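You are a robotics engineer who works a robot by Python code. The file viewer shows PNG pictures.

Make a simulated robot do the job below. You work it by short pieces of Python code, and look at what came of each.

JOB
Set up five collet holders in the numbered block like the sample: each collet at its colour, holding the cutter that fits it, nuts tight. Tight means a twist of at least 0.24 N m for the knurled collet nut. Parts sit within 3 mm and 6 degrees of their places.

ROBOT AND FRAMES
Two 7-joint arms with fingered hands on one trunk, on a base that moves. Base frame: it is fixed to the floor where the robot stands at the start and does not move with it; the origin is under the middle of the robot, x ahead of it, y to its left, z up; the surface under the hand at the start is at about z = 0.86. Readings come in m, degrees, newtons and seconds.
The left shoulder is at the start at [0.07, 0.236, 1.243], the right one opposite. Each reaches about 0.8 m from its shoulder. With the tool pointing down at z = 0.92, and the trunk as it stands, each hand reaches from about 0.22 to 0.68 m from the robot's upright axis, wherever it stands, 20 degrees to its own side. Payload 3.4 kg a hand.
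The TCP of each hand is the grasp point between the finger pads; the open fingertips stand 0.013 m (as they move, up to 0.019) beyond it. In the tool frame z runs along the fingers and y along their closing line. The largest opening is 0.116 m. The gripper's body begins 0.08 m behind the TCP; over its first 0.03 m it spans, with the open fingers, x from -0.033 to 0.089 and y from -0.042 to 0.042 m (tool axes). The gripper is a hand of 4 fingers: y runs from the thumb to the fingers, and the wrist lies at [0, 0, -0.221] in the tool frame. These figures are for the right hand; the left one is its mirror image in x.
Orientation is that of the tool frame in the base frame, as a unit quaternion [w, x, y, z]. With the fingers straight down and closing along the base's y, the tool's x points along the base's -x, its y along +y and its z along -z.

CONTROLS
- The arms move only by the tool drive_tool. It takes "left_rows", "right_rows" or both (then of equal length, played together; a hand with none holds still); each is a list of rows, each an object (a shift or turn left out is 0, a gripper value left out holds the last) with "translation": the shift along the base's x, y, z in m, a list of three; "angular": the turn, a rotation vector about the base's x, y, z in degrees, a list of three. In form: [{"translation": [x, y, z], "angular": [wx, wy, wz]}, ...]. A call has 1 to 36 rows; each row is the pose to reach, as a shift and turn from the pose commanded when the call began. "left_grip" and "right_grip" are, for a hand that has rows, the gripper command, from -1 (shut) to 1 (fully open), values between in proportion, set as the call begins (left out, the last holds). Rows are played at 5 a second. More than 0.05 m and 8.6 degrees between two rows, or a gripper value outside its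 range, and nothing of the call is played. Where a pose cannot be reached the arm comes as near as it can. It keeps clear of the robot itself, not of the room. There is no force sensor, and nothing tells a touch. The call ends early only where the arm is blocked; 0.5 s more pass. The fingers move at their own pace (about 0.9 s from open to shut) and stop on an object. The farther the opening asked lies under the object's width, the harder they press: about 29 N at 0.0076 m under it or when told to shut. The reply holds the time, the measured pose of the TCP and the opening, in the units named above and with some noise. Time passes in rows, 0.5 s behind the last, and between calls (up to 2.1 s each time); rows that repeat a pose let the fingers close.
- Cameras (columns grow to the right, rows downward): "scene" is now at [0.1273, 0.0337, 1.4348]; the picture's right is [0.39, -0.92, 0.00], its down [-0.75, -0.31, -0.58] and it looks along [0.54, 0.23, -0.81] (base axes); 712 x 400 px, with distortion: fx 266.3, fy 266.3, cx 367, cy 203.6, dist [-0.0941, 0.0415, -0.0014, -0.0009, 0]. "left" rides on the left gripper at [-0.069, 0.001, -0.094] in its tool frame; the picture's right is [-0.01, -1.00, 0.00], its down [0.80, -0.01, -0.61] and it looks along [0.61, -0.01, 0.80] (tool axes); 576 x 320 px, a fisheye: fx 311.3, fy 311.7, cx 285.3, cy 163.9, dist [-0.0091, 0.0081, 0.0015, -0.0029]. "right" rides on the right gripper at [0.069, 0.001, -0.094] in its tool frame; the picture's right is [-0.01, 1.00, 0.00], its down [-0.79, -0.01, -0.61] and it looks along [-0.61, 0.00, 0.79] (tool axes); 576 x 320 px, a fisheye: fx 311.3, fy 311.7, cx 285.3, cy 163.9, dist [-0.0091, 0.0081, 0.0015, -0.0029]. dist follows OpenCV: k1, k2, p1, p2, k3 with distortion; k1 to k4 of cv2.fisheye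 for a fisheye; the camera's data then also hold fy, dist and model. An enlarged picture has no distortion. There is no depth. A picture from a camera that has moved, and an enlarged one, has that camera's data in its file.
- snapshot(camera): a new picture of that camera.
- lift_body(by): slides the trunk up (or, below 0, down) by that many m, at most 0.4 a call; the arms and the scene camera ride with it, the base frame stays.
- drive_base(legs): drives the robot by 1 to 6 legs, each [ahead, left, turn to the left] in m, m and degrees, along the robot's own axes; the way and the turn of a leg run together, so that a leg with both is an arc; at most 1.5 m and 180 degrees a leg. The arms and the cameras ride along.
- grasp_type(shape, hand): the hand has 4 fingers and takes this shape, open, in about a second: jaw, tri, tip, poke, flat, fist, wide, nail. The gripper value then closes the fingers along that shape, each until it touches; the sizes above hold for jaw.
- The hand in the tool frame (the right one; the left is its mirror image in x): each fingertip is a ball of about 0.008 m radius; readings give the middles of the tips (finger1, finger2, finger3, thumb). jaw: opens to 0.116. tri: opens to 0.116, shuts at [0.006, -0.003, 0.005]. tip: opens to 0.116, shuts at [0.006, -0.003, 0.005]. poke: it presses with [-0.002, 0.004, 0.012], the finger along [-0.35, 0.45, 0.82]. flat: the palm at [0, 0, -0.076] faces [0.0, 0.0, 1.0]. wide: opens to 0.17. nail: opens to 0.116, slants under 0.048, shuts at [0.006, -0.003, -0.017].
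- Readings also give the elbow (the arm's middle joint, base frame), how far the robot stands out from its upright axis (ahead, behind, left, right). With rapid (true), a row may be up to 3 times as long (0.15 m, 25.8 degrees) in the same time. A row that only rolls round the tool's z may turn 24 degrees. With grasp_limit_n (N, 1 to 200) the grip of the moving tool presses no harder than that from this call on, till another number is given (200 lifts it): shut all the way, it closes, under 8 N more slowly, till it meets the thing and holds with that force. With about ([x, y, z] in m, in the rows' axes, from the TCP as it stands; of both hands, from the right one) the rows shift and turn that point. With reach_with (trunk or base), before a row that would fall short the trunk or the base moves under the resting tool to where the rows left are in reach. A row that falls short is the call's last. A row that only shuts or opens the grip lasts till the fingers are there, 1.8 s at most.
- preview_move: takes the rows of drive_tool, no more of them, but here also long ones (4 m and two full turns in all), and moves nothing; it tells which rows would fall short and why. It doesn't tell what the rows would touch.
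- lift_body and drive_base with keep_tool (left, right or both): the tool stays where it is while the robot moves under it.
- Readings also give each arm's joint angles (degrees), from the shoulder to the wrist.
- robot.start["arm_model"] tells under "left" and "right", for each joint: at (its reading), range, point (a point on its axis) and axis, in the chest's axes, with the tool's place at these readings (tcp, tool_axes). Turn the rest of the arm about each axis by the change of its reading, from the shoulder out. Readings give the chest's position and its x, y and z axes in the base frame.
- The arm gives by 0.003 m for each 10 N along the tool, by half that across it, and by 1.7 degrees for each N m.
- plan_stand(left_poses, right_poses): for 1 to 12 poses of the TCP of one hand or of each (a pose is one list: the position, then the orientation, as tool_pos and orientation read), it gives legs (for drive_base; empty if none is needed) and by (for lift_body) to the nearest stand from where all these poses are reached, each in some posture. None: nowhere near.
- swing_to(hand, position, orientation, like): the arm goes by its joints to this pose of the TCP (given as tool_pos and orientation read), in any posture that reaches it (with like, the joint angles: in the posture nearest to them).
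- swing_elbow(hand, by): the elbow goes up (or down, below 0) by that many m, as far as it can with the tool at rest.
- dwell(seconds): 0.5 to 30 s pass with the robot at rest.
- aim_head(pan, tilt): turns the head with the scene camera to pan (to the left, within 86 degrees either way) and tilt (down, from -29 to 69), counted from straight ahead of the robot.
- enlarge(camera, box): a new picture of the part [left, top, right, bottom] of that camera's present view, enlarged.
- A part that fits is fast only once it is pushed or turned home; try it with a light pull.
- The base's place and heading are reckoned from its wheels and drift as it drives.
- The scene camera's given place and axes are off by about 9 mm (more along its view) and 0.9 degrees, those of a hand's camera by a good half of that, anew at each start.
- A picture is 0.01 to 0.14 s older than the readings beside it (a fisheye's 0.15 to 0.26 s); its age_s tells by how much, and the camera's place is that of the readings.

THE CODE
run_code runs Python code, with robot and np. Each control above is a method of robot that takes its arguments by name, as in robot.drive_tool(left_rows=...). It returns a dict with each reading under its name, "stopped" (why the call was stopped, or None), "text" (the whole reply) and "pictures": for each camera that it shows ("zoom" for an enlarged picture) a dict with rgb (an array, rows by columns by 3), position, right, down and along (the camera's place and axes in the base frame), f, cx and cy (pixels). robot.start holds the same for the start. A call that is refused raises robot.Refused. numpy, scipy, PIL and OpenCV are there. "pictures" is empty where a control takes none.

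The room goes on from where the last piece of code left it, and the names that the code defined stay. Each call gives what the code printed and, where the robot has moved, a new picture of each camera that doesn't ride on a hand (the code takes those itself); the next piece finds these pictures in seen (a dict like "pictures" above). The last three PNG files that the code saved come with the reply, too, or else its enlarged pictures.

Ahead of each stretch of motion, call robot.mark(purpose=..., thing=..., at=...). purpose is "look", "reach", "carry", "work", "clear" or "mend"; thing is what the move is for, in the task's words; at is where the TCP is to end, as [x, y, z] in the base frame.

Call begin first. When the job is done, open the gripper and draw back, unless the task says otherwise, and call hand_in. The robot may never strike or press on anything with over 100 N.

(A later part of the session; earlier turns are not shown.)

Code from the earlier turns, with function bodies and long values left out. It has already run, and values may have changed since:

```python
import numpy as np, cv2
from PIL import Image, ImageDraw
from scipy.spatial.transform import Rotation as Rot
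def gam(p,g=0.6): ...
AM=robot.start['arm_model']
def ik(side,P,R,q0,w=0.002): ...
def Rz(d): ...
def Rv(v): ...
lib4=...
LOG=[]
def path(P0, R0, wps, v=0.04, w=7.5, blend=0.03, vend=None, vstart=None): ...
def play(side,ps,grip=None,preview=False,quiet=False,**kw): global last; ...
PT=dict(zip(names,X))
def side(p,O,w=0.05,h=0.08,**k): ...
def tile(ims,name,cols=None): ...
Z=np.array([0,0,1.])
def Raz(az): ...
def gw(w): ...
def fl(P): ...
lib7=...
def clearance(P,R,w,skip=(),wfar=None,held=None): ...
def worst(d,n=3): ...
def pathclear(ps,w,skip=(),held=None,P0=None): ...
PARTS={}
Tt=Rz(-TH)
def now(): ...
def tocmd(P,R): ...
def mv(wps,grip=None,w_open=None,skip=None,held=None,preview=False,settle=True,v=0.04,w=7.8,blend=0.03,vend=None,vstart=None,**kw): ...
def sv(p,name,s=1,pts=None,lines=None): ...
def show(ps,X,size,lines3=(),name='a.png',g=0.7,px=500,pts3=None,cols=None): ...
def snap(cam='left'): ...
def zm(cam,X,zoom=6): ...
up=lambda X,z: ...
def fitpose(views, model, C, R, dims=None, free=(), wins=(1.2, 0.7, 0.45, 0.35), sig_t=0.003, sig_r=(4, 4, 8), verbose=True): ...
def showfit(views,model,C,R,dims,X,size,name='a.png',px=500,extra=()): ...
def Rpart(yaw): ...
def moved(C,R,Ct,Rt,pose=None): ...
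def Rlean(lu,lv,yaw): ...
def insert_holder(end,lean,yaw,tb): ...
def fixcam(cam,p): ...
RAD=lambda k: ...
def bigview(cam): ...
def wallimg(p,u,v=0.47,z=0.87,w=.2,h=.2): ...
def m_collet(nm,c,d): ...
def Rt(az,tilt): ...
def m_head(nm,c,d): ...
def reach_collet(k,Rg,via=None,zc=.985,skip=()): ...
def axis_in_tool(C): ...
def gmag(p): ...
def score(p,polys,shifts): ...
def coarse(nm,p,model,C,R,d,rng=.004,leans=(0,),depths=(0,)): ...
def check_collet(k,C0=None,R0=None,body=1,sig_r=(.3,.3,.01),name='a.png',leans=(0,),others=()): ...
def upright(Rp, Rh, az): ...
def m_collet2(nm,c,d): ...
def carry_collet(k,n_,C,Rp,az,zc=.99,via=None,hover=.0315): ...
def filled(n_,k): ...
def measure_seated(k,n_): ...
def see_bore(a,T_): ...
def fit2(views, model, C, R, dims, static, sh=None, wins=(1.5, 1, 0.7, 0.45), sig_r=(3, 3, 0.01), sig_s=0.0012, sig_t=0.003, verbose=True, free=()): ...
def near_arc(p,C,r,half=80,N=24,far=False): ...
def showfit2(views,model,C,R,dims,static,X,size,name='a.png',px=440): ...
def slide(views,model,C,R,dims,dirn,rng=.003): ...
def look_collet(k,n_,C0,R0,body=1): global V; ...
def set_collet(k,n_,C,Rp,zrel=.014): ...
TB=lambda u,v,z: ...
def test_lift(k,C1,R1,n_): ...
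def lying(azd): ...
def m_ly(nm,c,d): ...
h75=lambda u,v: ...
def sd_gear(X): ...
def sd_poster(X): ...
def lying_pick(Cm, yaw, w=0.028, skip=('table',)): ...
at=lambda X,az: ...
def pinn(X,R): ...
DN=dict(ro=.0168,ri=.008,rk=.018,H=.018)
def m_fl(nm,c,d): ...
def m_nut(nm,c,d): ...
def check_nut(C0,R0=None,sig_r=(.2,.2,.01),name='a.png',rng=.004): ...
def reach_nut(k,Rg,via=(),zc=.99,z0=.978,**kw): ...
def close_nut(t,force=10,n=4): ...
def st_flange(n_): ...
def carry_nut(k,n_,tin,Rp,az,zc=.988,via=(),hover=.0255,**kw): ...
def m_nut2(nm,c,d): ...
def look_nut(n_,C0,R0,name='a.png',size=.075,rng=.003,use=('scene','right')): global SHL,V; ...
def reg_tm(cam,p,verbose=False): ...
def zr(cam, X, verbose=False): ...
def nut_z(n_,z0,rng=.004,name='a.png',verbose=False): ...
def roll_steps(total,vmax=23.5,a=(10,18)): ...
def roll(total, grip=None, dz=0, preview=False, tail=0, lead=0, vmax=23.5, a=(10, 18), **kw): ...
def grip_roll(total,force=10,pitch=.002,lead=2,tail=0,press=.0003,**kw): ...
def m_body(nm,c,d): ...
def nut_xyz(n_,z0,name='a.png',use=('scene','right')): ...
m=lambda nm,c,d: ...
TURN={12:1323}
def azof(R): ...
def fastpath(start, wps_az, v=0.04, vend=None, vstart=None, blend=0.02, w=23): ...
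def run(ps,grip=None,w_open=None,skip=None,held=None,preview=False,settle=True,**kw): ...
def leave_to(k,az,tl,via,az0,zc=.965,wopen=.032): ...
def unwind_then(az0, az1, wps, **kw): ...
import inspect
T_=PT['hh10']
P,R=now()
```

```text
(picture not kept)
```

```python
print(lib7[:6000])
def rakeR(th,az=90): return Tt.T@Rv([0,th,0])@Tt@Rt(az,0)
LEAD=np.array([.019,-.066,.005])
PARTS['N8']=[(PT['hh8']+Z*.0087,.018)]
for th_ in (10,15,20,25,30):
  for u_ in (.554,.557,.560):
    R=rakeR(th_); ps=[(TB(u_,v_,.8715)-R@LEAD,R) for v_ in np.arange(.28,.06,-.01)]
    print(th_,u_,pathclear(ps,.116,['yellow','table']))
PARTS.pop('N8')
```

```text
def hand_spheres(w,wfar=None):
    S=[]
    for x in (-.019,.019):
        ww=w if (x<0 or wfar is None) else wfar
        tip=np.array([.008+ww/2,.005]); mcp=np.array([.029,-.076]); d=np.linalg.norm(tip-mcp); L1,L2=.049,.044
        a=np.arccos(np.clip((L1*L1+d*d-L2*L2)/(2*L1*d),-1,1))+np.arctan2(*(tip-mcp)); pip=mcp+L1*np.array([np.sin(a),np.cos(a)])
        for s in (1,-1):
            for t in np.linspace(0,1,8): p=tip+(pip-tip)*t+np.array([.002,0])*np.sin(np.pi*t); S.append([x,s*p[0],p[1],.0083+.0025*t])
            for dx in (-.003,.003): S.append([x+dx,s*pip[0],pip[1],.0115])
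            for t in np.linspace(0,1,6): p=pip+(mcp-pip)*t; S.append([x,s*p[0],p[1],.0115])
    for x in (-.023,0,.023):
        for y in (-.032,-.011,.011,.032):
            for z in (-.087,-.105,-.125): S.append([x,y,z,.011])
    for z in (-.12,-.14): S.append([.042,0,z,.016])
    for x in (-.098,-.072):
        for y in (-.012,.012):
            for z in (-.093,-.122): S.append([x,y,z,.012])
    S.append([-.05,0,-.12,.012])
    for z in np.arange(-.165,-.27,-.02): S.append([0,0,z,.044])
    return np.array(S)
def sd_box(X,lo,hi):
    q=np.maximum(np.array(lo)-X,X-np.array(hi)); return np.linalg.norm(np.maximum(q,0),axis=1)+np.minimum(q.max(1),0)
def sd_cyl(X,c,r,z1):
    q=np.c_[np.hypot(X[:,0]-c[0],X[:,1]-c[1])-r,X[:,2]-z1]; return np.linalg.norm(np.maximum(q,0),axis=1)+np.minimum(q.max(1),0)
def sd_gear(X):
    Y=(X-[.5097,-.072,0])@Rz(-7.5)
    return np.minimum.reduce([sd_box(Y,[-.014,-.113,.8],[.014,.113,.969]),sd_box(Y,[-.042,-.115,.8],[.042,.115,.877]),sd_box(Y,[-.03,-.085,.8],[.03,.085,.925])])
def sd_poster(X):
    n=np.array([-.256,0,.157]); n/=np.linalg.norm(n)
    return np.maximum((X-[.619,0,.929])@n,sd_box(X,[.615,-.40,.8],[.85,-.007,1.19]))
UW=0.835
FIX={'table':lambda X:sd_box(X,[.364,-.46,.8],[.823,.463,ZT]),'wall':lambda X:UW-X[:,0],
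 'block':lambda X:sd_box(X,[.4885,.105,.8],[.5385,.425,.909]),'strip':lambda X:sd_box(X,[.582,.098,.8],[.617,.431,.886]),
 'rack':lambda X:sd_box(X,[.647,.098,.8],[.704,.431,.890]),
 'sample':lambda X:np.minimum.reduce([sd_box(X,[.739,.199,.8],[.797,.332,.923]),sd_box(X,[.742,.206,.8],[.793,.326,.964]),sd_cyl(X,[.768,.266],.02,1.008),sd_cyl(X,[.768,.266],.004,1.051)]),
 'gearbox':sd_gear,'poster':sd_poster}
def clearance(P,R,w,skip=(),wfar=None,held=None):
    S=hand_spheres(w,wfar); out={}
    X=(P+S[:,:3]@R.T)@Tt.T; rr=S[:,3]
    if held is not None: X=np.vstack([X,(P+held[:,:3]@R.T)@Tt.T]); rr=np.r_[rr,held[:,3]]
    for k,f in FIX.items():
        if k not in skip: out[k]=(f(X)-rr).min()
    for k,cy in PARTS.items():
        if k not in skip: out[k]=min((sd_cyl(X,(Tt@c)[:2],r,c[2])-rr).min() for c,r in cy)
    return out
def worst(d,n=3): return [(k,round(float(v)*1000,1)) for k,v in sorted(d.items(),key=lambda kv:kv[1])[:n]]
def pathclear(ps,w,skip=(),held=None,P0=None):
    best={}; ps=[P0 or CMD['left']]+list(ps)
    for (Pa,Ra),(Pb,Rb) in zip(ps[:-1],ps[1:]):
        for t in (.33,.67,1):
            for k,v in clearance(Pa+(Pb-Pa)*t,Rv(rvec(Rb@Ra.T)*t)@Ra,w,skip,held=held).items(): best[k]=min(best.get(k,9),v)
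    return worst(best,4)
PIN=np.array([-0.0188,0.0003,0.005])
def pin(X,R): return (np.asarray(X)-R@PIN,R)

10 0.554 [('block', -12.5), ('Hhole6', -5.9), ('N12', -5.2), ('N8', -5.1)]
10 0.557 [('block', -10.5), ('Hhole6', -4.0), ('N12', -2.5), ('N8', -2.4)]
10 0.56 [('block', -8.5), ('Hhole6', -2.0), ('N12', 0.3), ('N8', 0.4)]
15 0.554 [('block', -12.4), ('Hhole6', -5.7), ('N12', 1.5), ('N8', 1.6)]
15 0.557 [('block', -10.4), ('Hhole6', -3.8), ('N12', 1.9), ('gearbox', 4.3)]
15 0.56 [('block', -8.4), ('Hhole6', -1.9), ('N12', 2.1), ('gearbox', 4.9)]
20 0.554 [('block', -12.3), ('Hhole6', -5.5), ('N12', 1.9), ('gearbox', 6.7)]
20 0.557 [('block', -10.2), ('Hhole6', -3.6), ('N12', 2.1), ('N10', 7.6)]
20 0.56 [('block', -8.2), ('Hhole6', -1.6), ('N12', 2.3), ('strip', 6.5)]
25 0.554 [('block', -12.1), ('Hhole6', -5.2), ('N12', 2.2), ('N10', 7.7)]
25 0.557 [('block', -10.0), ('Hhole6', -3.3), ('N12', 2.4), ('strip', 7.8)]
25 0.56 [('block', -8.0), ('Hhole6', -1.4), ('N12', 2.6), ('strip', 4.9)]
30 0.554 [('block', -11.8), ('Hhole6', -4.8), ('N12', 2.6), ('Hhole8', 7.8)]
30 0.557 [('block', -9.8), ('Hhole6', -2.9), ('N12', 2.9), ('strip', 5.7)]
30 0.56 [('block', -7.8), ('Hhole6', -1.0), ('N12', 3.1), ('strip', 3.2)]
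at 246 s; pictures: none, as the robot has not moved
```

```python
PARTS['N8']=[(PT['hh8']+Z*.0087,.018)]
for th_ in (15,20,25,30):
  for u_ in (.554,.557,.560):
    R=rakeR(th_); ps=[(TB(u_,v_,.8715)-R@LEAD,R) for v_ in np.arange(.28,.06,-.01)]
    print(th_,u_,pathclear(ps,.116,['yellow','table'],P0=ps[0]))
PARTS.pop('N8')
# nutC approach
for az_ in (150,165,180,190):
  for tl_ in (0,5,8):
    Rg=Rt(az_,tl_); G=PT['nutC']-Z*.0065
    print(az_,tl_,worst(clearance(*pinn(G,Rg),.033,skip=['table','nutC'])))
P,R=now(); print(azof(R))
```

```text
15 0.554 [('N12', 1.5), ('N8', 1.6), ('N10', 1.9), ('gearbox', 4.0)]
15 0.557 [('gearbox', 4.3), ('N12', 4.3), ('N8', 4.5), ('N10', 4.7)]
15 0.56 [('gearbox', 4.9), ('N12', 7.2), ('N8', 7.3), ('N10', 7.6)]
20 0.554 [('gearbox', 6.7), ('block', 7.2), ('N12', 8.3), ('N8', 8.4)]
20 0.557 [('gearbox', 7.7), ('strip', 9.4), ('block', 10.2), ('N12', 11.2)]
20 0.56 [('strip', 6.5), ('gearbox', 8.9), ('c10', 12.4), ('c12', 13.1)]
25 0.554 [('block', 7.2), ('strip', 10.4), ('gearbox', 11.1), ('Hhole10', 12.8)]
25 0.557 [('strip', 7.8), ('block', 10.2), ('c10', 11.7), ('c12', 12.5)]
25 0.56 [('strip', 4.9), ('c10', 8.7), ('c12', 9.7), ('c8', 10.5)]
30 0.554 [('block', 7.2), ('strip', 8.2), ('c10', 11.1), ('c12', 11.9)]
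30 0.557 [('strip', 5.7), ('c10', 8.1), ('c12', 9.1), ('c8', 9.9)]
30 0.56 [('strip', 3.2), ('c10', 5.1), ('c12', 6.4), ('c8', 6.9)]
150 0 [('wall', 1.6), ('poster', 30.3), ('sample', 43.5)]
150 5 [('wall', 4.4), ('poster', 31.8), ('sample', 42.0)]
150 8 [('wall', 6.1), ('poster', 32.8), ('sample', 41.1)]
165 0 [('wall', 0.2), ('poster', 30.7), ('sample', 43.9)]
165 5 [('wall', 10.8), ('poster', 31.4), ('sample', 43.1)]
165 8 [('wall', 16.3), ('poster', 31.9), ('sample', 42.6)]
180 0 [('wall', -1.3), ('poster', 34.7), ('rack', 47.6)]
180 5 [('wall', 9.8), ('poster', 34.6), ('rack', 44.0)]
180 8 [('wall', 16.5), ('poster', 34.6), ('rack', 42.0)]
190 0 [('wall', -0.6), ('poster', 31.6), ('rack', 39.8)]
190 5 [('wall', 10.2), ('poster', 31.2), ('rack', 36.3)]
190 8 [('wall', 16.9), ('poster', 31.1), ('rack', 34.2)]
-146.99999999999994
at 246 s; pictures: none, as the robot has not moved
```

```python
P,R=now(); Rg=Rt(178,6); G=PT['nutC']-Z*.0065
print(Tt@G)
wps=[(up(P,.985),Raz(95)),(TB(.66,.125,.985),Raz(150)),pinn(up(G,.935)-Tt.T@np.array([.008,0,0]),Rg),pinn(G,Rg)]
ps=unwind_then(-147,75,wps,v=.04,w=7.8,blend=.02,vstart=.008,vend=.005)
print(len(ps)); 
print(pathclear(ps,.024,['table','N10','K10','Hhole10','nutC']))
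print(pathclear(ps[14:],.033,['table'],P0=ps[14]))
print([round(azof(p[1])) for p in ps])
q=np.array(LOG[-1][0]['left_joint angles'])
print(lib4[:3500])
```

```text
[0.7813 0.0904 0.8716]
31
[('N12', 1.2), ('K8', 9.8), ('K12', 10.3), ('Hhole8', 10.5)]
[('nutC', 4.2), ('N10', 7.6), ('wall', 12.0), ('K10', 16.7)]
[-147, -138, -122, -100, -79, -57, -36, -15, 7, 28, 50, 66, 75, 78, 83, 90, 98, 105, 113, 120, 128, 135, 142, 150, 157, 165, 172, 178, 178, 178, 178]
(side, P, R, q0, w=0.002)

from scipy.spatial.transform import Slerp
LOG=[]
at 246 s; pictures: none, as the robot has not moved
```

```python
def depart(az0,az1,wps,lift=.010,**kw):
    P,R=now(); s=np.sign(az1-az0); P1=P+Z*lift
    p1=[(P,R),(P+Z*lift*.4,Rz(2*s)@R),(P1,Rz(9*s)@R)]
    th=9*s+roll_steps(az1-az0-9*s,a=(16,)) if abs(az1-az0)>12 else []
    p1+=[(P1,Rz(t)@R) for t in th]
    return p1+path(*p1[-1],wps,**kw)
P,R=now(); Rg=Rt(178,6); G=PT['nutC']-Z*.0065+Tt.T@np.array([0,.001,0])
wps=[(up(P,.987),Raz(100)),(TB(.66,.125,.987),Raz(153)),pinn(up(G,.935)-Tt.T@np.array([.006,0,0]),Rg),pinn(G+Z*.022,Rg)]
ps=depart(-147,78,wps,v=.04,w=7.8,blend=.02,vstart=.012,vend=.005)
print(len(ps),pathclear(ps[1:],.031,['table','N10','K10','Hhole10'],P0=ps[1]))
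print(play('left',[tocmd(*p) for p in [ps[0]]+ps[1:]],preview=True)['text'][:10])
```

```text
30 [('N12', 2.2), ('nutC', 9.0), ('K12', 11.3), ('K8', 11.4)]
30 rows: left hand would fall short: row 11, 12, 13, 14, 15, 16, 17, 18, 19, 20, 21, 22, 23, 24, 25, 26, 27, 28, 29, 30 (row 11: joint 7 at its end (1 is at the shoulder); short by 0.001 m and 170.0 degrees; another posture of the arm reaches the last pose; with reach_with the robot looks for a place from which the rows are in reach)
left hand
at 246 s; pictures: scene
```

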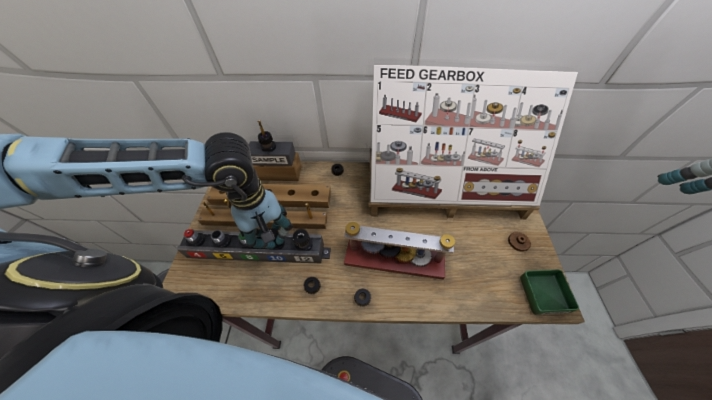

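```python
def jcheck(ps,q=None,chest=None,every=1,verbose=True):
    rd_=LOG[-1][0]; q=np.array(rd_['left_joint angles']) if q is None else np.array(q); c=np.array(rd_['chest position']) if chest is None else chest
    rg=np.array(AM['left']['range']); out=[]
    for P,R in ps[::every]+[ps[-1]]:
        q,e,ea=ik('left',P-c,R,q); out.append(np.r_[q,e*1000,ea])
    out=np.array(out); m=np.minimum(out[:,:7]-rg[:,0],rg[:,1]-out[:,:7]).min(0)
    if verbose: print('margins',np.round(m),'err',np.round(out[:,7:].max(0),1),'q end',np.round(q))
    return out
print(AM['left']['range'])
o=jcheck(ps)
```

```text
[[-66.0, 170.0], [-23.0, 147.0], [-147.0, 147.0], [2.0, 144.0], [-164.0, 164.0], [-115.0, 115.0], [-172.0, 172.0]]
margins [101.  48.  90.   5.  43.  15.   1.] err [0. 0.] q end [  59.   37.  -57.   62. -121.   85.  128.]
at 246 s; pictures: none, as the robot has not moved
```

```python
robot.mark(purpose='reach',thing='collet nut',at=fl(pinn(G,Rg)[0]))
r=run(ps,grip=gw(.031))
C1,R1=check_nut(PT['nutC'],name='a.png',rng=.005)
print(nut_xyz(10,.0086,name='b.png'))
```

```text
t 253.8 pin(table) [0.7626 0.0917 0.8912] reported-mine mm [-2.  -0.1 -2.1] deg [-0.21 -0.03  0.07] w 0.0313 q [59.1, 38.4, -58.5, 63.7, -119.6, 83.9, 128.9] cz 1.2421
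fit [('l0', '14/14'), ('l1', '14/14'), ('l2', '11/12'), ('l3', '10/12'), ('l4', '11/24')] {}
top-map [0.52 0.28 0.2 ] in tool [-0.0011  0.0007  0.0198] lean [-0.81 -0.06]
fit [('s0', '30/30'), ('s1', '20/20'), ('r0', '28/30'), ('r1', '18/20')] {}
nut top-nose [-0.1   0.47  8.42]
[-0.0003  0.0004  0.0084]
at 254 s; pictures: scene, a.png, b.png
```

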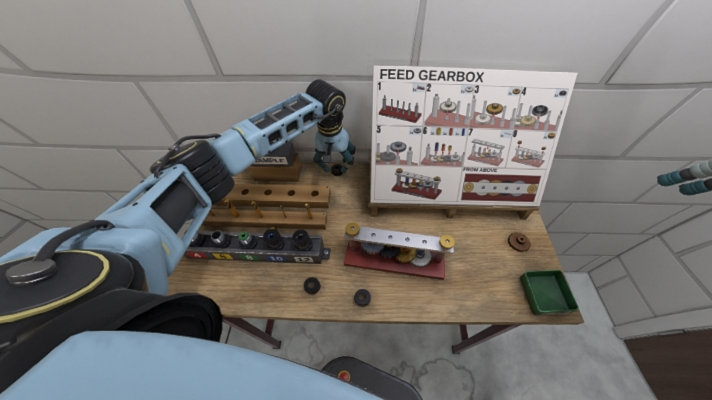

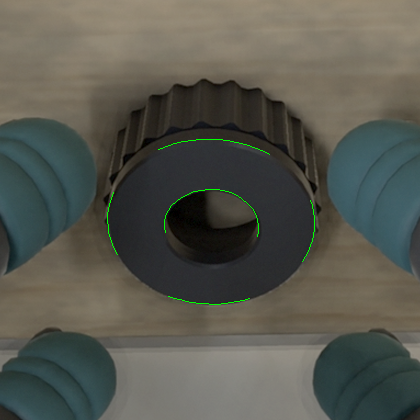

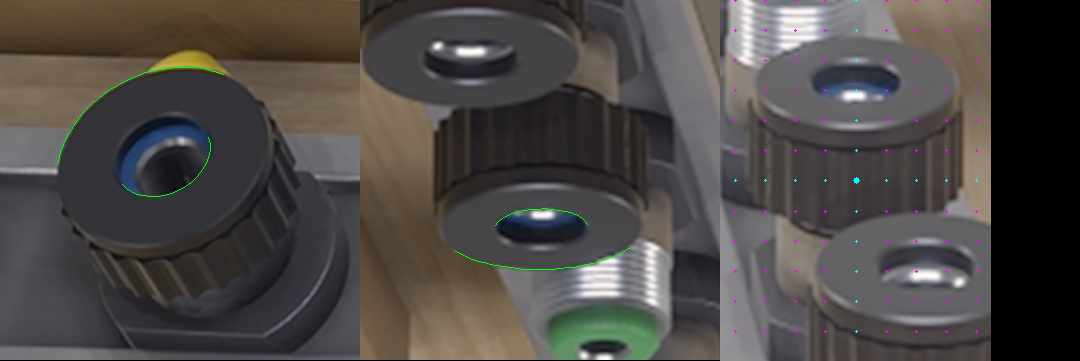

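```python
CN=C1.copy(); Rg=Rt(178,5); G=CN-Z*.0065
print(worst(clearance(*pinn(G,Rg),.031,skip=['nutC'])))
r=mv([pinn(G,Rg)],v=.012,vstart=.006,vend=.004)
C1,R1=check_nut(CN,name='a.png'); t=axis_in_tool(C1); print(t)
```

```text
[('table', 1.4), ('wall', 9.3), ('poster', 34.9)]
t 255.1 pin(table) [0.7631 0.091  0.8697] reported-mine mm [-2.4  0.1  1.2] deg [-0.06  0.03  0.01] w 0.0317 q [58.6, 36.0, -59.1, 59.0, -119.7, 82.0, 127.0] cz 1.2422
fit [('l0', '14/14'), ('l1', '14/14'), ('l2', '12/12'), ('l3', '10/12'), ('l4', '16/24')] {}
top-map [-1.15  0.05  0.71] in tool [-0.0005 -0.     -0.0028] lean [ 0.2  -0.06]
[-0.0012 -0.      0.0045]
at 255 s; pictures: scene, a.png
```

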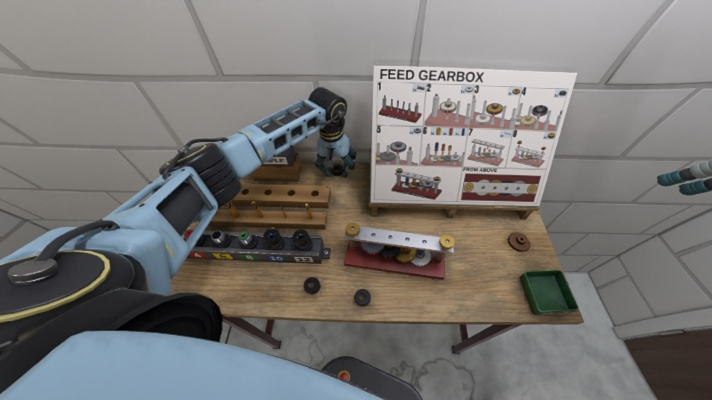

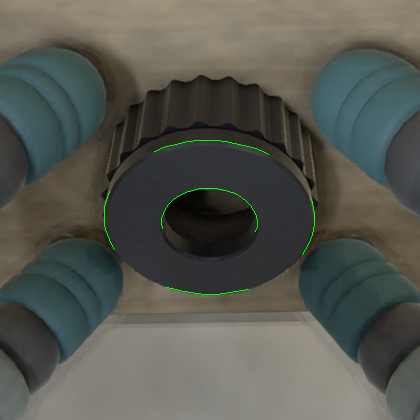

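```python
r=close_nut(t*[.8,1,1])
C1,R1=check_nut(C1,name='a.png',sig_r=(2,2,.01)); P,R=now(); tin=(C1-P)@R; print(tin)
carry_nut(8 and 'nutC',8,tin,R1,205,via=[(TB(.68,.12,.99),188)],preview=True)
```

```text
closed t 256.6 0.0143 [[-0.0197, 0.0109, 0.0045], [0.019, 0.0119, 0.004], [0.0196, -0.0132, 0.0041], [-0.0191, -0.0122, 0.0035]]
fit [('l0', '10/14'), ('l1', '11/14'), ('l2', '6/12'), ('l3', '5/12'), ('l4', '16/24')] {}
top-map [-1.69  0.76  0.83] in tool [-0.0012 -0.0007 -0.0038] lean [-0.01 -0.54]
[-0.0012 -0.0007 -0.0038]
clear [('K8', 2.4), ('Hhole8', 6.5), ('wall', 10.2), ('N10', 14.2)]
18 rows: every row is in reach
at 257 s; pictures: scene, a.png
```

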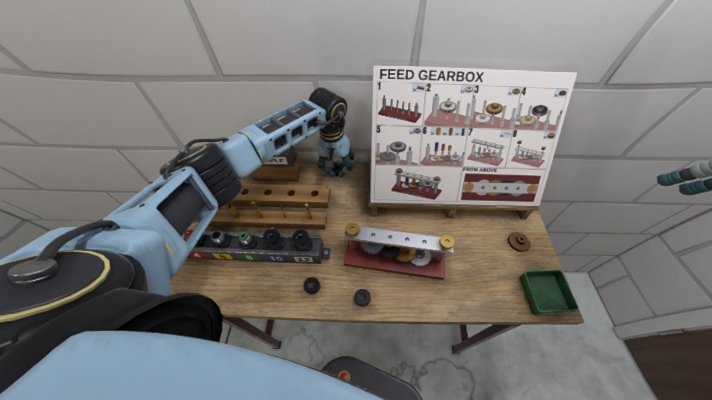

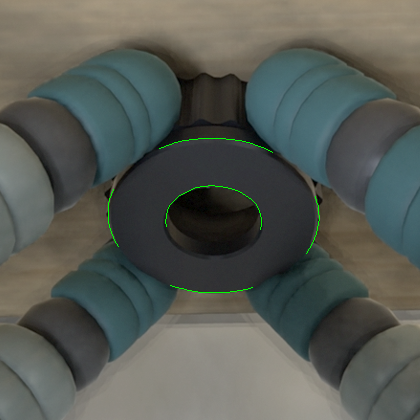

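```python
C1,R1=carry_nut('nutC',8,tin,R1,203,via=[(TB(.68,.12,.99),187)])
```

```text
clear [('K8', 2.4), ('Hhole8', 6.5), ('wall', 10.2), ('N10', 14.5)]
t 260.6 pin(table) [0.4982 0.2597 0.9525] reported-mine mm [-1.3 -0.7 -1.3] deg [-0.38 -0.16  0.29] w 0.0128 q [39.7, 114.4, -62.2, 141.4, -98.7, 61.3, 170.2] cz 1.2387
left alone [ 1.54  0.34 23.8 ] with others [ 0.2   0.26 23.92]
fit l0:8/14 l1:6/14 l2:5/12 l3:3/12 l4:24/24 ls0:19/20 ls1:15/24 s0:12/30 s1:18/20 s2:2/12 r0:11/30 r1:11/20 r2:4/12 rs0:8/8 rs1:8/8 | shifts [[-0.78, 0.74, -0.67], [-0.38, 0.25, 0.07], [0.38, -0.08, -0.21]] {}
top-H [ 0.48  1.   23.46] end-H [0.98 0.84 5.47] lean(u,v) deg [-1.6   0.52] yaw 24.97
  in tool [-0.0001 -0.0005 -0.0023]
at 261 s; pictures: scene, a.png
```

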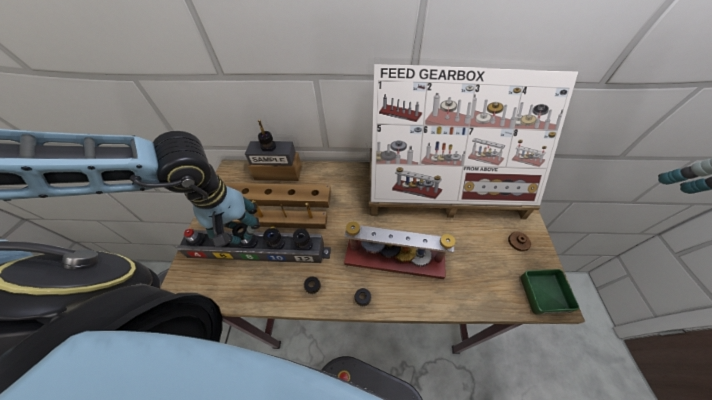

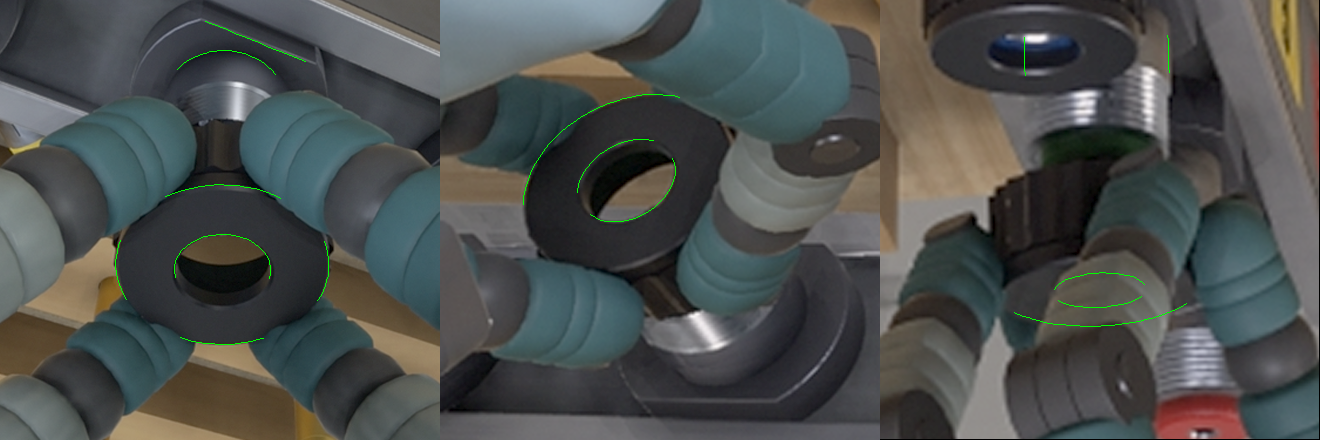

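```python
P,R=now(); a=zm('left',C1-Z*.004,2.8)
Cs_=C1-SHL
for lu in (-4,0,4):
    Cx,Rx,_=fitpose([('left',a)],m_nut2,Cs_,Rlean(lu,0,25),DN,wins=(1.2,.8,.5,.35),sig_r=(6,6,.01),verbose=True)
    print(np.round(Tt@(Cx-PT['hh8'])*1000,2),np.round(np.degrees((Tt@Rx[:,2])[:2]),2),'tool',(Cx-P)@R,np.degrees(Rx[:,2]@R)[:2])
ims=showfit([('left',a)],m_nut2,Cx,Rx,DN,C1-Z*.004,.06,None,px=600)
b=zr('right',C1-Z*.012); ims+= [side(b,C1-Z*.012,.06,.06,res=.0001,grid=.005,g=.5)]
tile(ims,'a.png')
```

```text
fit [('l0', '8/14'), ('l1', '7/14'), ('l2', '7/12'), ('l3', '5/12'), ('l4', '20/24')] {}
[ 1.27  0.29 24.11] [-1.88  0.72] tool [-0.0001 -0.0005 -0.0023] [ 3.5595 -0.8602]
fit [('l0', '8/14'), ('l1', '7/14'), ('l2', '7/12'), ('l3', '5/12'), ('l4', '20/24')] {}
[ 1.27  0.28 24.12] [-1.87  0.72] tool [-0.0001 -0.0005 -0.0023] [ 3.5633 -0.8508]
fit [('l0', '8/14'), ('l1', '7/14'), ('l2', '8/12'), ('l3', '5/12'), ('l4', '20/24')] {}
[ 1.22  0.27 24.17] [-1.79  0.64] tool [-0.0001 -0.0005 -0.0023] [ 3.6065 -0.7489]
at 261 s; pictures: a.png
```

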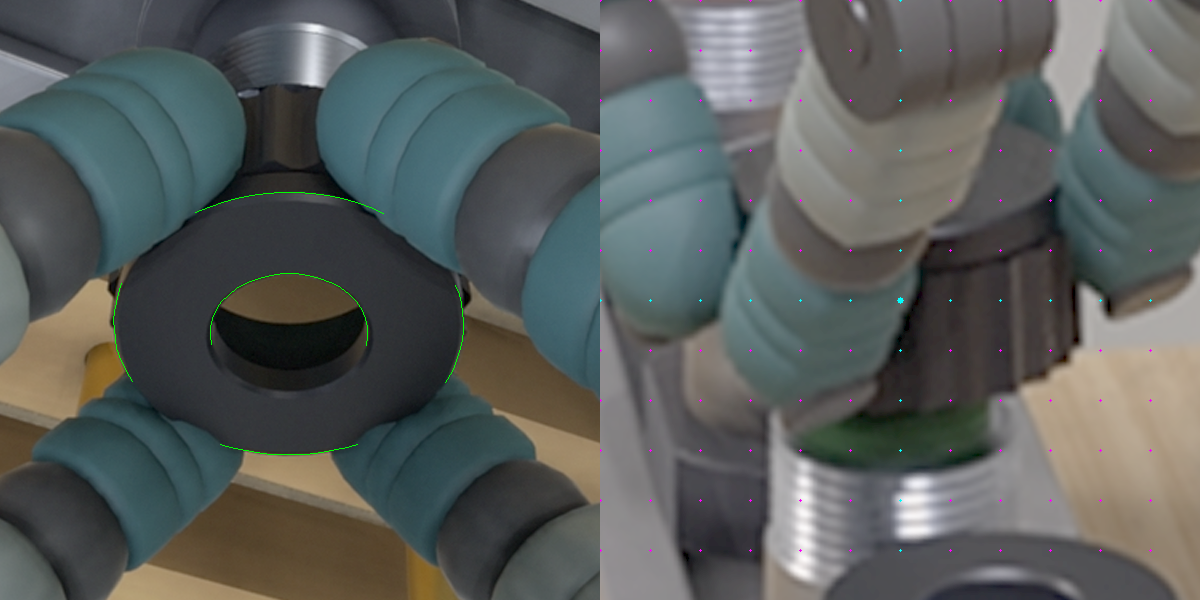

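```python
T_=PT['hh8']; P,R=now(); Cn=T_+Tt.T@np.array([.0004,.0006,.0237]); Rn_=Rlean(-1.5,.5,25)
Pe,Re=moved(Cn,Rn_,T_+Z*.0135,Rpart(25),(P,R)); Pm,Rm=moved(Cn,Rn_,T_+Z*.022,Rpart(25),(P,R))
robot.mark(purpose='carry',thing='collet nut',at=fl(Pe))
ps=[(Pm,Rm)]+[(Pm+(Pe-Pm)*f,Re) for f in (.25,.52,.8,1)]
o=jcheck(ps)
r=run(ps,settle=False)
C1,R1=look_nut(8,T_+Z*.014,Rpart(25),name='a.png')
```

```text
margins [104.  35.  85.   4.  65.  51.   2.] err [0. 0.] q end [ 38. 111. -62. 139. -99.  63. 170.]
t 261.9 pin(table) [0.4975 0.2592 0.9426] reported-mine mm [-0.  -0.3 -1.2] deg [-0.35 -0.04  0.24] w 0.0128 q [38.3, 111.8, -62.1, 139.8, -99.3, 62.6, 170.6] cz 1.2387
left alone [ 0.79 -0.33 13.94] with others [ 0.14 -0.89 15.1 ]
fit l0:7/14 l1:6/14 l2:8/12 l3:8/12 l4:20/24 ls0:16/20 ls1:16/24 s0:8/30 s1:9/20 s2:10/12 r0:11/30 r1:6/20 r2:5/12 rs0:5/8 rs1:8/8 | shifts [[-0.57, -0.31, 0.15], [0.15, -0.01, 0.13], [0.44, -0.2, -0.41]] {}
top-H [ 0.08 -0.67 14.29] end-H [ 0.12 -0.95 -3.71] lean(u,v) deg [-0.13  0.87] yaw 25.0
  in tool [-0.0003 -0.0005 -0.0025]
at 262 s; pictures: scene, a.png
```

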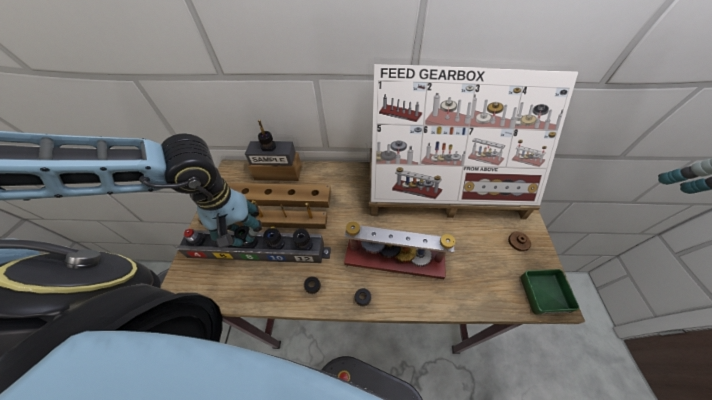

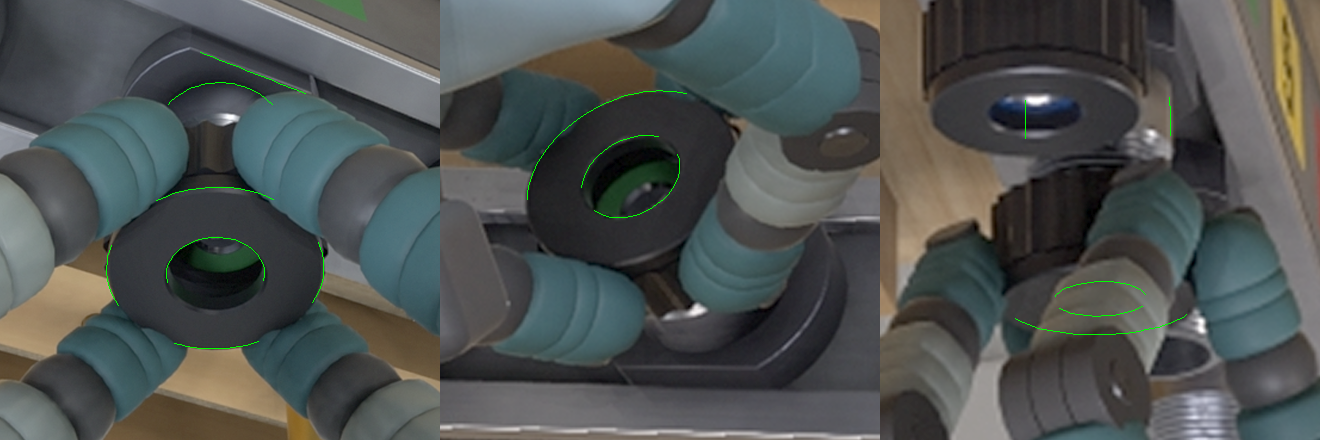

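```python
P,R=now(); Pn=T_+Z*.0115; Rn=Raz(200)
robot.mark(purpose='reach',thing='collet nut',at=fl(Pn))
ps=[(P,R),(P,R),((P+Pn)/2,Rot.from_matrix([R,Rn]).mean().as_matrix()),(Pn,Rn)]
r=run(ps,grip=gw(.026),settle=False)
C1,R1=look_nut(8,T_+Z*.014,Rpart(0),name='a.png'); nut_xyz(8,.014,name='b.png')
```

```text
t 263.9 pin(table) [0.4956 0.2605 0.9437] reported-mine mm [ 0.4 -1.2 -0.4] deg [ 0.07 -0.19  0.16] w 0.0247 q [38.5, 111.3, -61.8, 137.1, -94.1, 63.3, 163.3] cz 1.2387
left alone [-0.17 -0.82 14.76] with others [-1.91 -1.99 16.74]
fit l0:14/14 l1:14/14 l2:7/12 l3:6/12 l4:14/24 ls0:19/20 ls1:11/24 s0:20/30 s1:16/20 s2:1/12 r0:13/30 r1:6/20 r2:0/12 rs0:6/8 rs1:8/8 | shifts [[-1.18, -0.78, 1.28], [-0.35, 0.17, -0.08], [0.48, -0.01, 0.03]] {}
top-H [-1.74 -1.68 16.56] end-H [-2.12 -1.78 -1.43] lean(u,v) deg [1.23 0.34] yaw -0.0
  in tool [-0.0008  0.0006 -0.0038]
fit [('s0', '20/30'), ('s1', '13/20'), ('r0', '15/30'), ('r1', '5/20')] {}
nut top-nose [-0.73 -0.96 14.86]
at 264 s; pictures: scene, a.png, b.png
```

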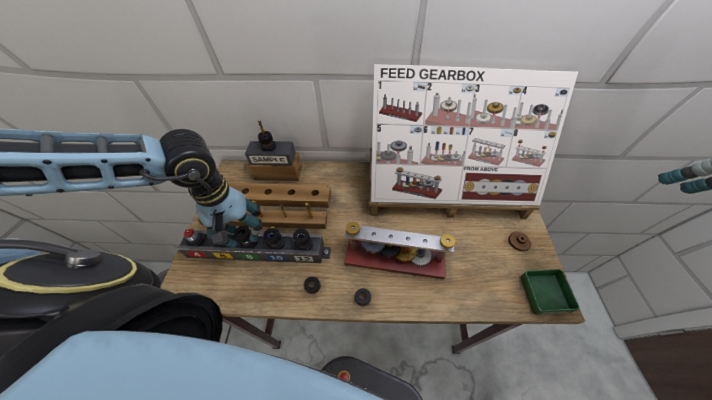

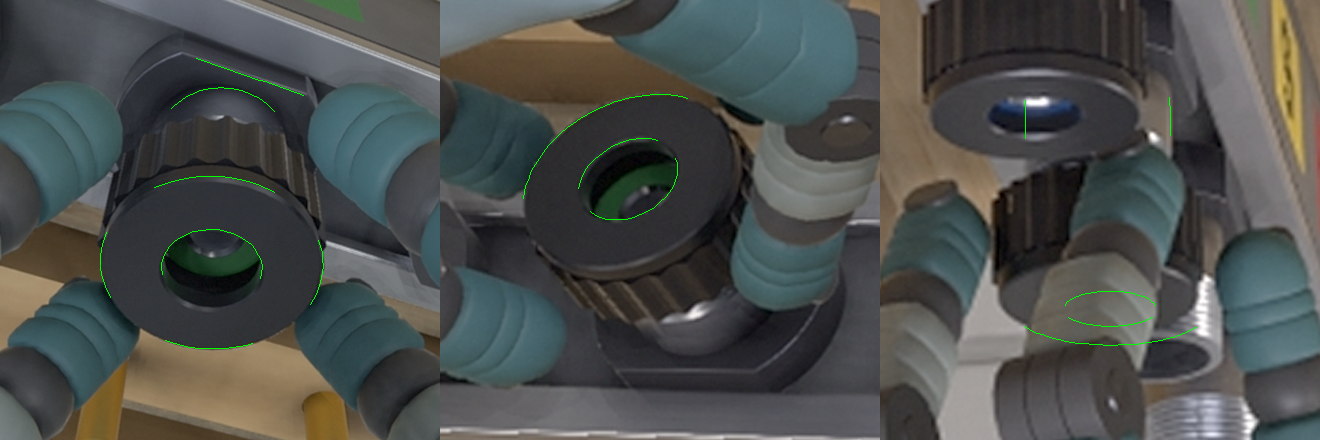

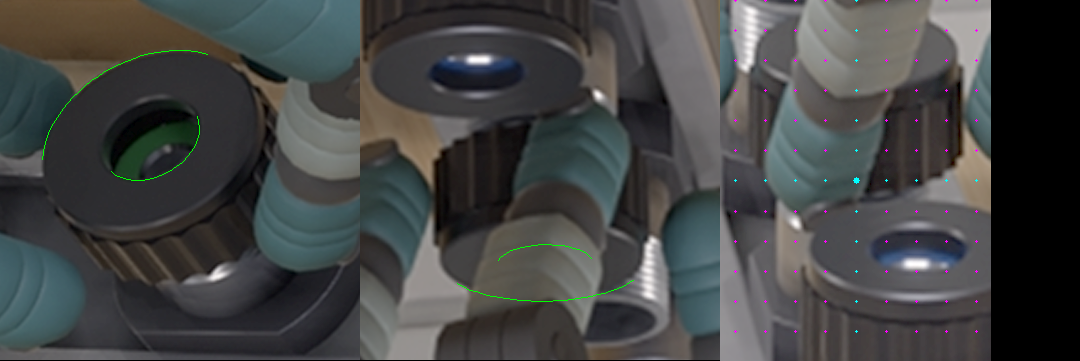

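```python
P,R=now()
print(pathclear([(T_+Z*.0075,Raz(a_)) for a_ in range(200,-136,-10)],.024,['Hhole8','K8']))
robot.mark(purpose='work',thing='collet nut',at=fl(P-Z*.006))
r=grip_roll(330,pitch=.0015,press=.001,lead=3)
r=roll(-330,grip=gw(.024),lead=1,tail=1,dz=.0008); TURN[8]=330
print(Tt@(now()[0]-T_)*1000)
C1,R1=look_nut(8,T_+Z*.0127,Rpart(0),name='a.png'); nut_xyz(8,.0127,name='b.png')
```

```text
[('N10', 2.4), ('K10', 11.2), ('Hhole10', 11.8), ('Hhole6', 11.9)]
t 269.0 pin(table) [0.5013 0.2526 0.9413] reported-mine mm [ 0.2 -0.9 -0.4] deg [-0.15 -0.24  0.17] w 0.0109 q [32.1, 112.7, -57.2, 137.0, -93.2, 60.1, -166.7] cz 1.2386
t 273.7 pin(table) [0.4956 0.2605 0.9421] reported-mine mm [-1.9  0.1 -1.6] deg [ 0.1  -0.09 -0.09] w 0.0246 q [37.0, 111.0, -61.1, 136.9, -94.4, 62.8, 163.4] cz 1.2399
[0.    0.    9.925]
left alone [-0.19 -0.19 14.  ] with others [ 1.1   0.96 11.72]
fit l0:14/14 l1:14/14 l2:4/12 l3:0/12 l4:12/24 ls0:13/20 ls1:15/24 s0:18/30 s1:13/20 s2:3/12 r0:18/30 r1:7/20 r2:2/12 rs0:8/8 rs1:0/8 | shifts [[0.37, 1.33, -1.99], [-0.02, 0.3, 0.2], [0.06, -0.13, -0.38]] {}
top-H [ 0.53  1.24 11.55] end-H [ 0.5   1.31 -6.45] lean(u,v) deg [ 0.1  -0.21] yaw -0.0
  in tool [ 0.0001  0.0001 -0.0036]
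fit [('s0', '13/30'), ('s1', '14/20'), ('r0', '20/30'), ('r1', '6/20')] {}
nut top-nose [-0.48  0.04 12.79]
at 274 s; pictures: scene, a.png, b.png
```

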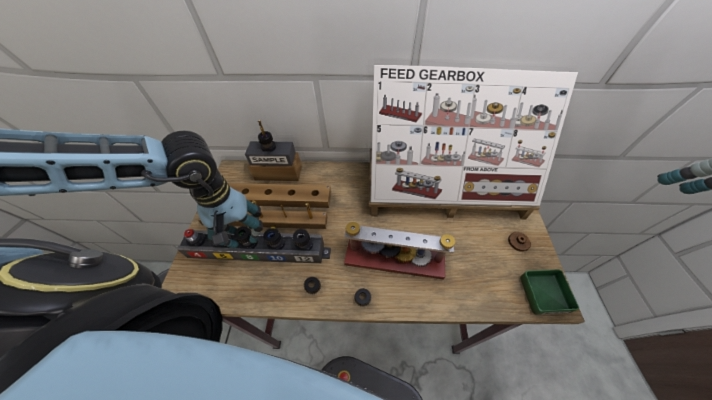

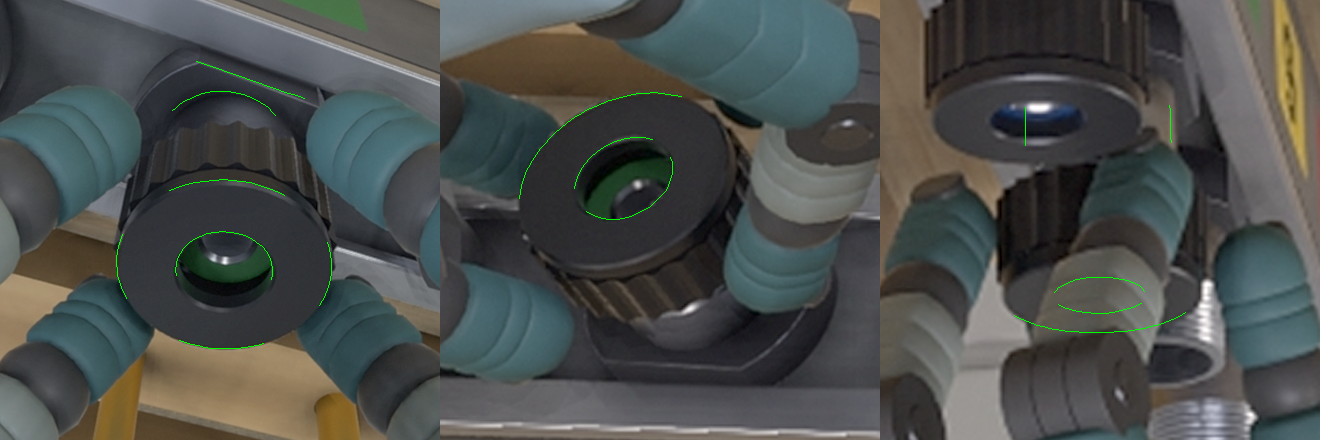

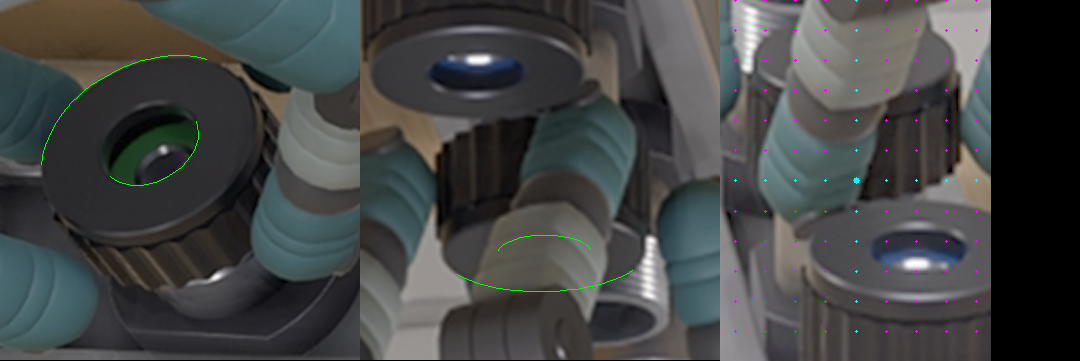

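```python
for i in range(2):
    r=grip_roll(330,pitch=.0015)
    r=roll(-330,grip=gw(.023),lead=1,tail=1,dz=.0007); TURN[8]+=330
nut_xyz(8,.0099,name='a.png')
r=grip_roll(330,pitch=.0015); TURN[8]+=330
PARTS['N8']=[(PT['hh8']+Z*.0087,.018)]
print(Tt@(now()[0]-T_)*1000, TURN, azof(now()[1]))
print(r['left_fingertips'])
sc_=zm('scene',TB(.56,.2,.87),3); sv(gam(sc_,.7),'b.png',1)
```

```text
t 278.2 pin(table) [0.5013 0.2526 0.9405] reported-mine mm [-0.1  1.  -0.6] deg [ 0.07 -0.22  0.23] w 0.0118 q [32.0, 112.6, -57.1, 137.0, -93.3, 60.3, -166.5] cz 1.2381
t 283.0 pin(table) [0.4956 0.2605 0.9412] reported-mine mm [-0.8 -0.2 -1.8] deg [-0.09 -0.1   0.34] w 0.0242 q [38.0, 110.5, -62.6, 136.7, -95.2, 62.7, 163.7] cz 1.2427
t 287.4 pin(table) [0.5013 0.2526 0.9395] reported-mine mm [-0.8 -0.8 -1.2] deg [-0.18 -0.2   0.17] w 0.0115 q [32.6, 111.8, -58.6, 136.8, -94.4, 60.0, -166.2] cz 1.2411
t 292.1 pin(table) [0.4956 0.2605 0.9402] reported-mine mm [-1.7 -0.5 -1.5] deg [-0.2   0.13  0.13] w 0.0222 q [37.8, 111.0, -62.0, 136.8, -94.4, 62.6, 163.2] cz 1.2391
fit [('s0', '13/30'), ('s1', '13/20'), ('r0', '15/30'), ('r1', '10/20')] {}
nut top-nose [-0.99 -0.4  10.71]
t 296.8 pin(table) [0.5013 0.2526 0.9385] reported-mine mm [-1.  -1.9 -1.3] deg [-0.3  -0.09  0.34] w 0.0104 q [31.4, 111.9, -57.7, 136.6, -94.1, 59.5, -166.3] cz 1.2411
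[0.  0.  6.3] {12: 1323, 10: 1323, 8: 1320} -129.99999999999997
[[-0.0191, 0.0099, 0.0035], [0.0187, 0.0136, 0.0044], [0.0198, -0.0149, 0.0051], [-0.0193, -0.009, 0.0029]]
at 297 s; pictures: scene, a.png, b.png
```

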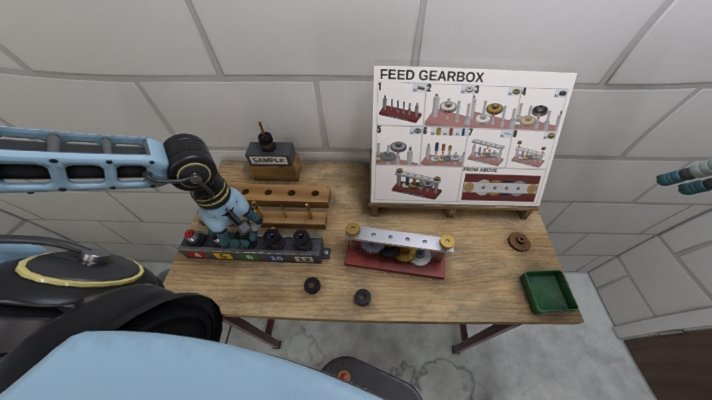

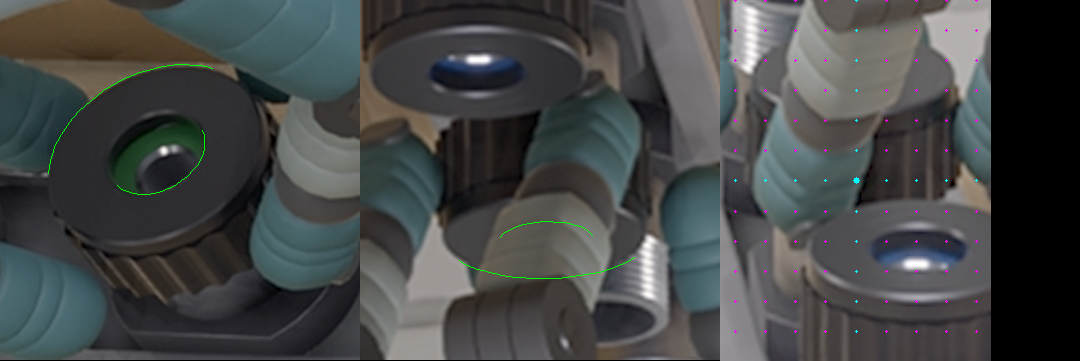

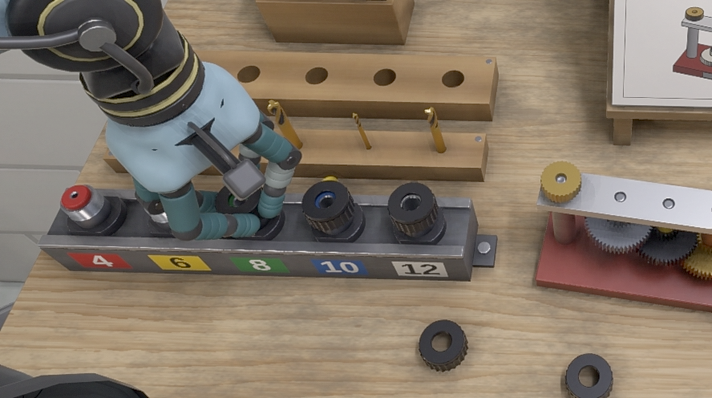

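```python
P,R=now(); th_=22; RK=rakeR(th_); UK=.5575
kp=lambda u,v,z:(TB(u,v,z)-RK@LEAD,RK)
P1=up(P,.975)
c1=[(P,R),(P+Z*.005,Rz(2)@R),(P+Z*.018,Rz(9)@R),(P1,Rz(17)@R)]
print(pathclear(c1,.026,['N8','K8','Hhole8']))
R1_=c1[-1][1]; th=roll_steps(150,a=(16,)); c2=[(P1,Rz(t)@R1_) for t in th]
c2+=path(*c2[-1],[kp(UK+.004,.274,.935),kp(UK,.274,.8725)],v=.03,w=7.8,blend=.015,vstart=.03,vend=.005)
print(len(c2),pathclear(c2,.116,['table'],P0=c1[-1]))
c3=path(*c2[-1],[kp(UK,.262,.8705),kp(UK,.088,.8705)],v=.012,blend=.01,vstart=.005,vend=.004)
print(len(c3),pathclear(c3,.116,['yellow'],P0=c2[-1]))
o=jcheck(c1+c2+c3)
print([round(azof(p[1])) for p in c2])
```

```text
[('N10', 5.4), ('Hhole6', 12.7), ('Hhole10', 13.6), ('K10', 14.3)]
19 [('strip', 8.5), ('block', 10.7), ('c10', 11.7), ('c12', 14.7)]
17 [('table', 2.2), ('strip', 8.1), ('block', 10.7), ('c10', 13.4)]
margins [88. 31. 90.  6. 67. 18.  5.] err [0. 0.] q end [ 35.  60. -52. 114. -97.  97.  69.]
[-99, -79, -58, -38, -18, 3, 23, 37, 44, 51, 58, 65, 72, 79, 86, 90, 90, 90, 90]
at 297 s; pictures: none, as the robot has not moved
```

```python
robot.mark(purpose='clear',thing='collet nut',at=fl(P1))
r=run(c1,grip=gw(.026),settle=False)
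robot.mark(purpose='mend',thing='yellow collet',at=fl(c2[-1][0]))
r=run(c2,grip=1)
a=snap('left'); Y=TB(.56,.235,.87)
tile([sv(gam(a,.7),None,1)]+show([zm('right',Y,6),zm('scene',Y,6)],Y,.12,name=None,px=420),'a.png')
sv(gam(zm('left',Y,2),.7),'b.png',2)
```

```text
t 298.9 pin(table) [0.5061 0.2498 0.97  ] reported-mine mm [-1.2  0.3 -1.9] deg [-0.27 -0.12  0.07] w 0.0282 q [34.4, 115.7, -54.6, 138.3, -88.0, 62.6, -152.0] cz 1.2412
t 303.6 pin(table) [0.496  0.3118 0.8973] reported-mine mm [ 0.1 -0.  -0.8] deg [-0.22  0.03  0.06] w 0.1147 q [20.4, 97.9, -50.3, 116.2, -80.8, 76.5, 38.9] cz 1.2387
at 304 s; pictures: scene, a.png, b.png
```

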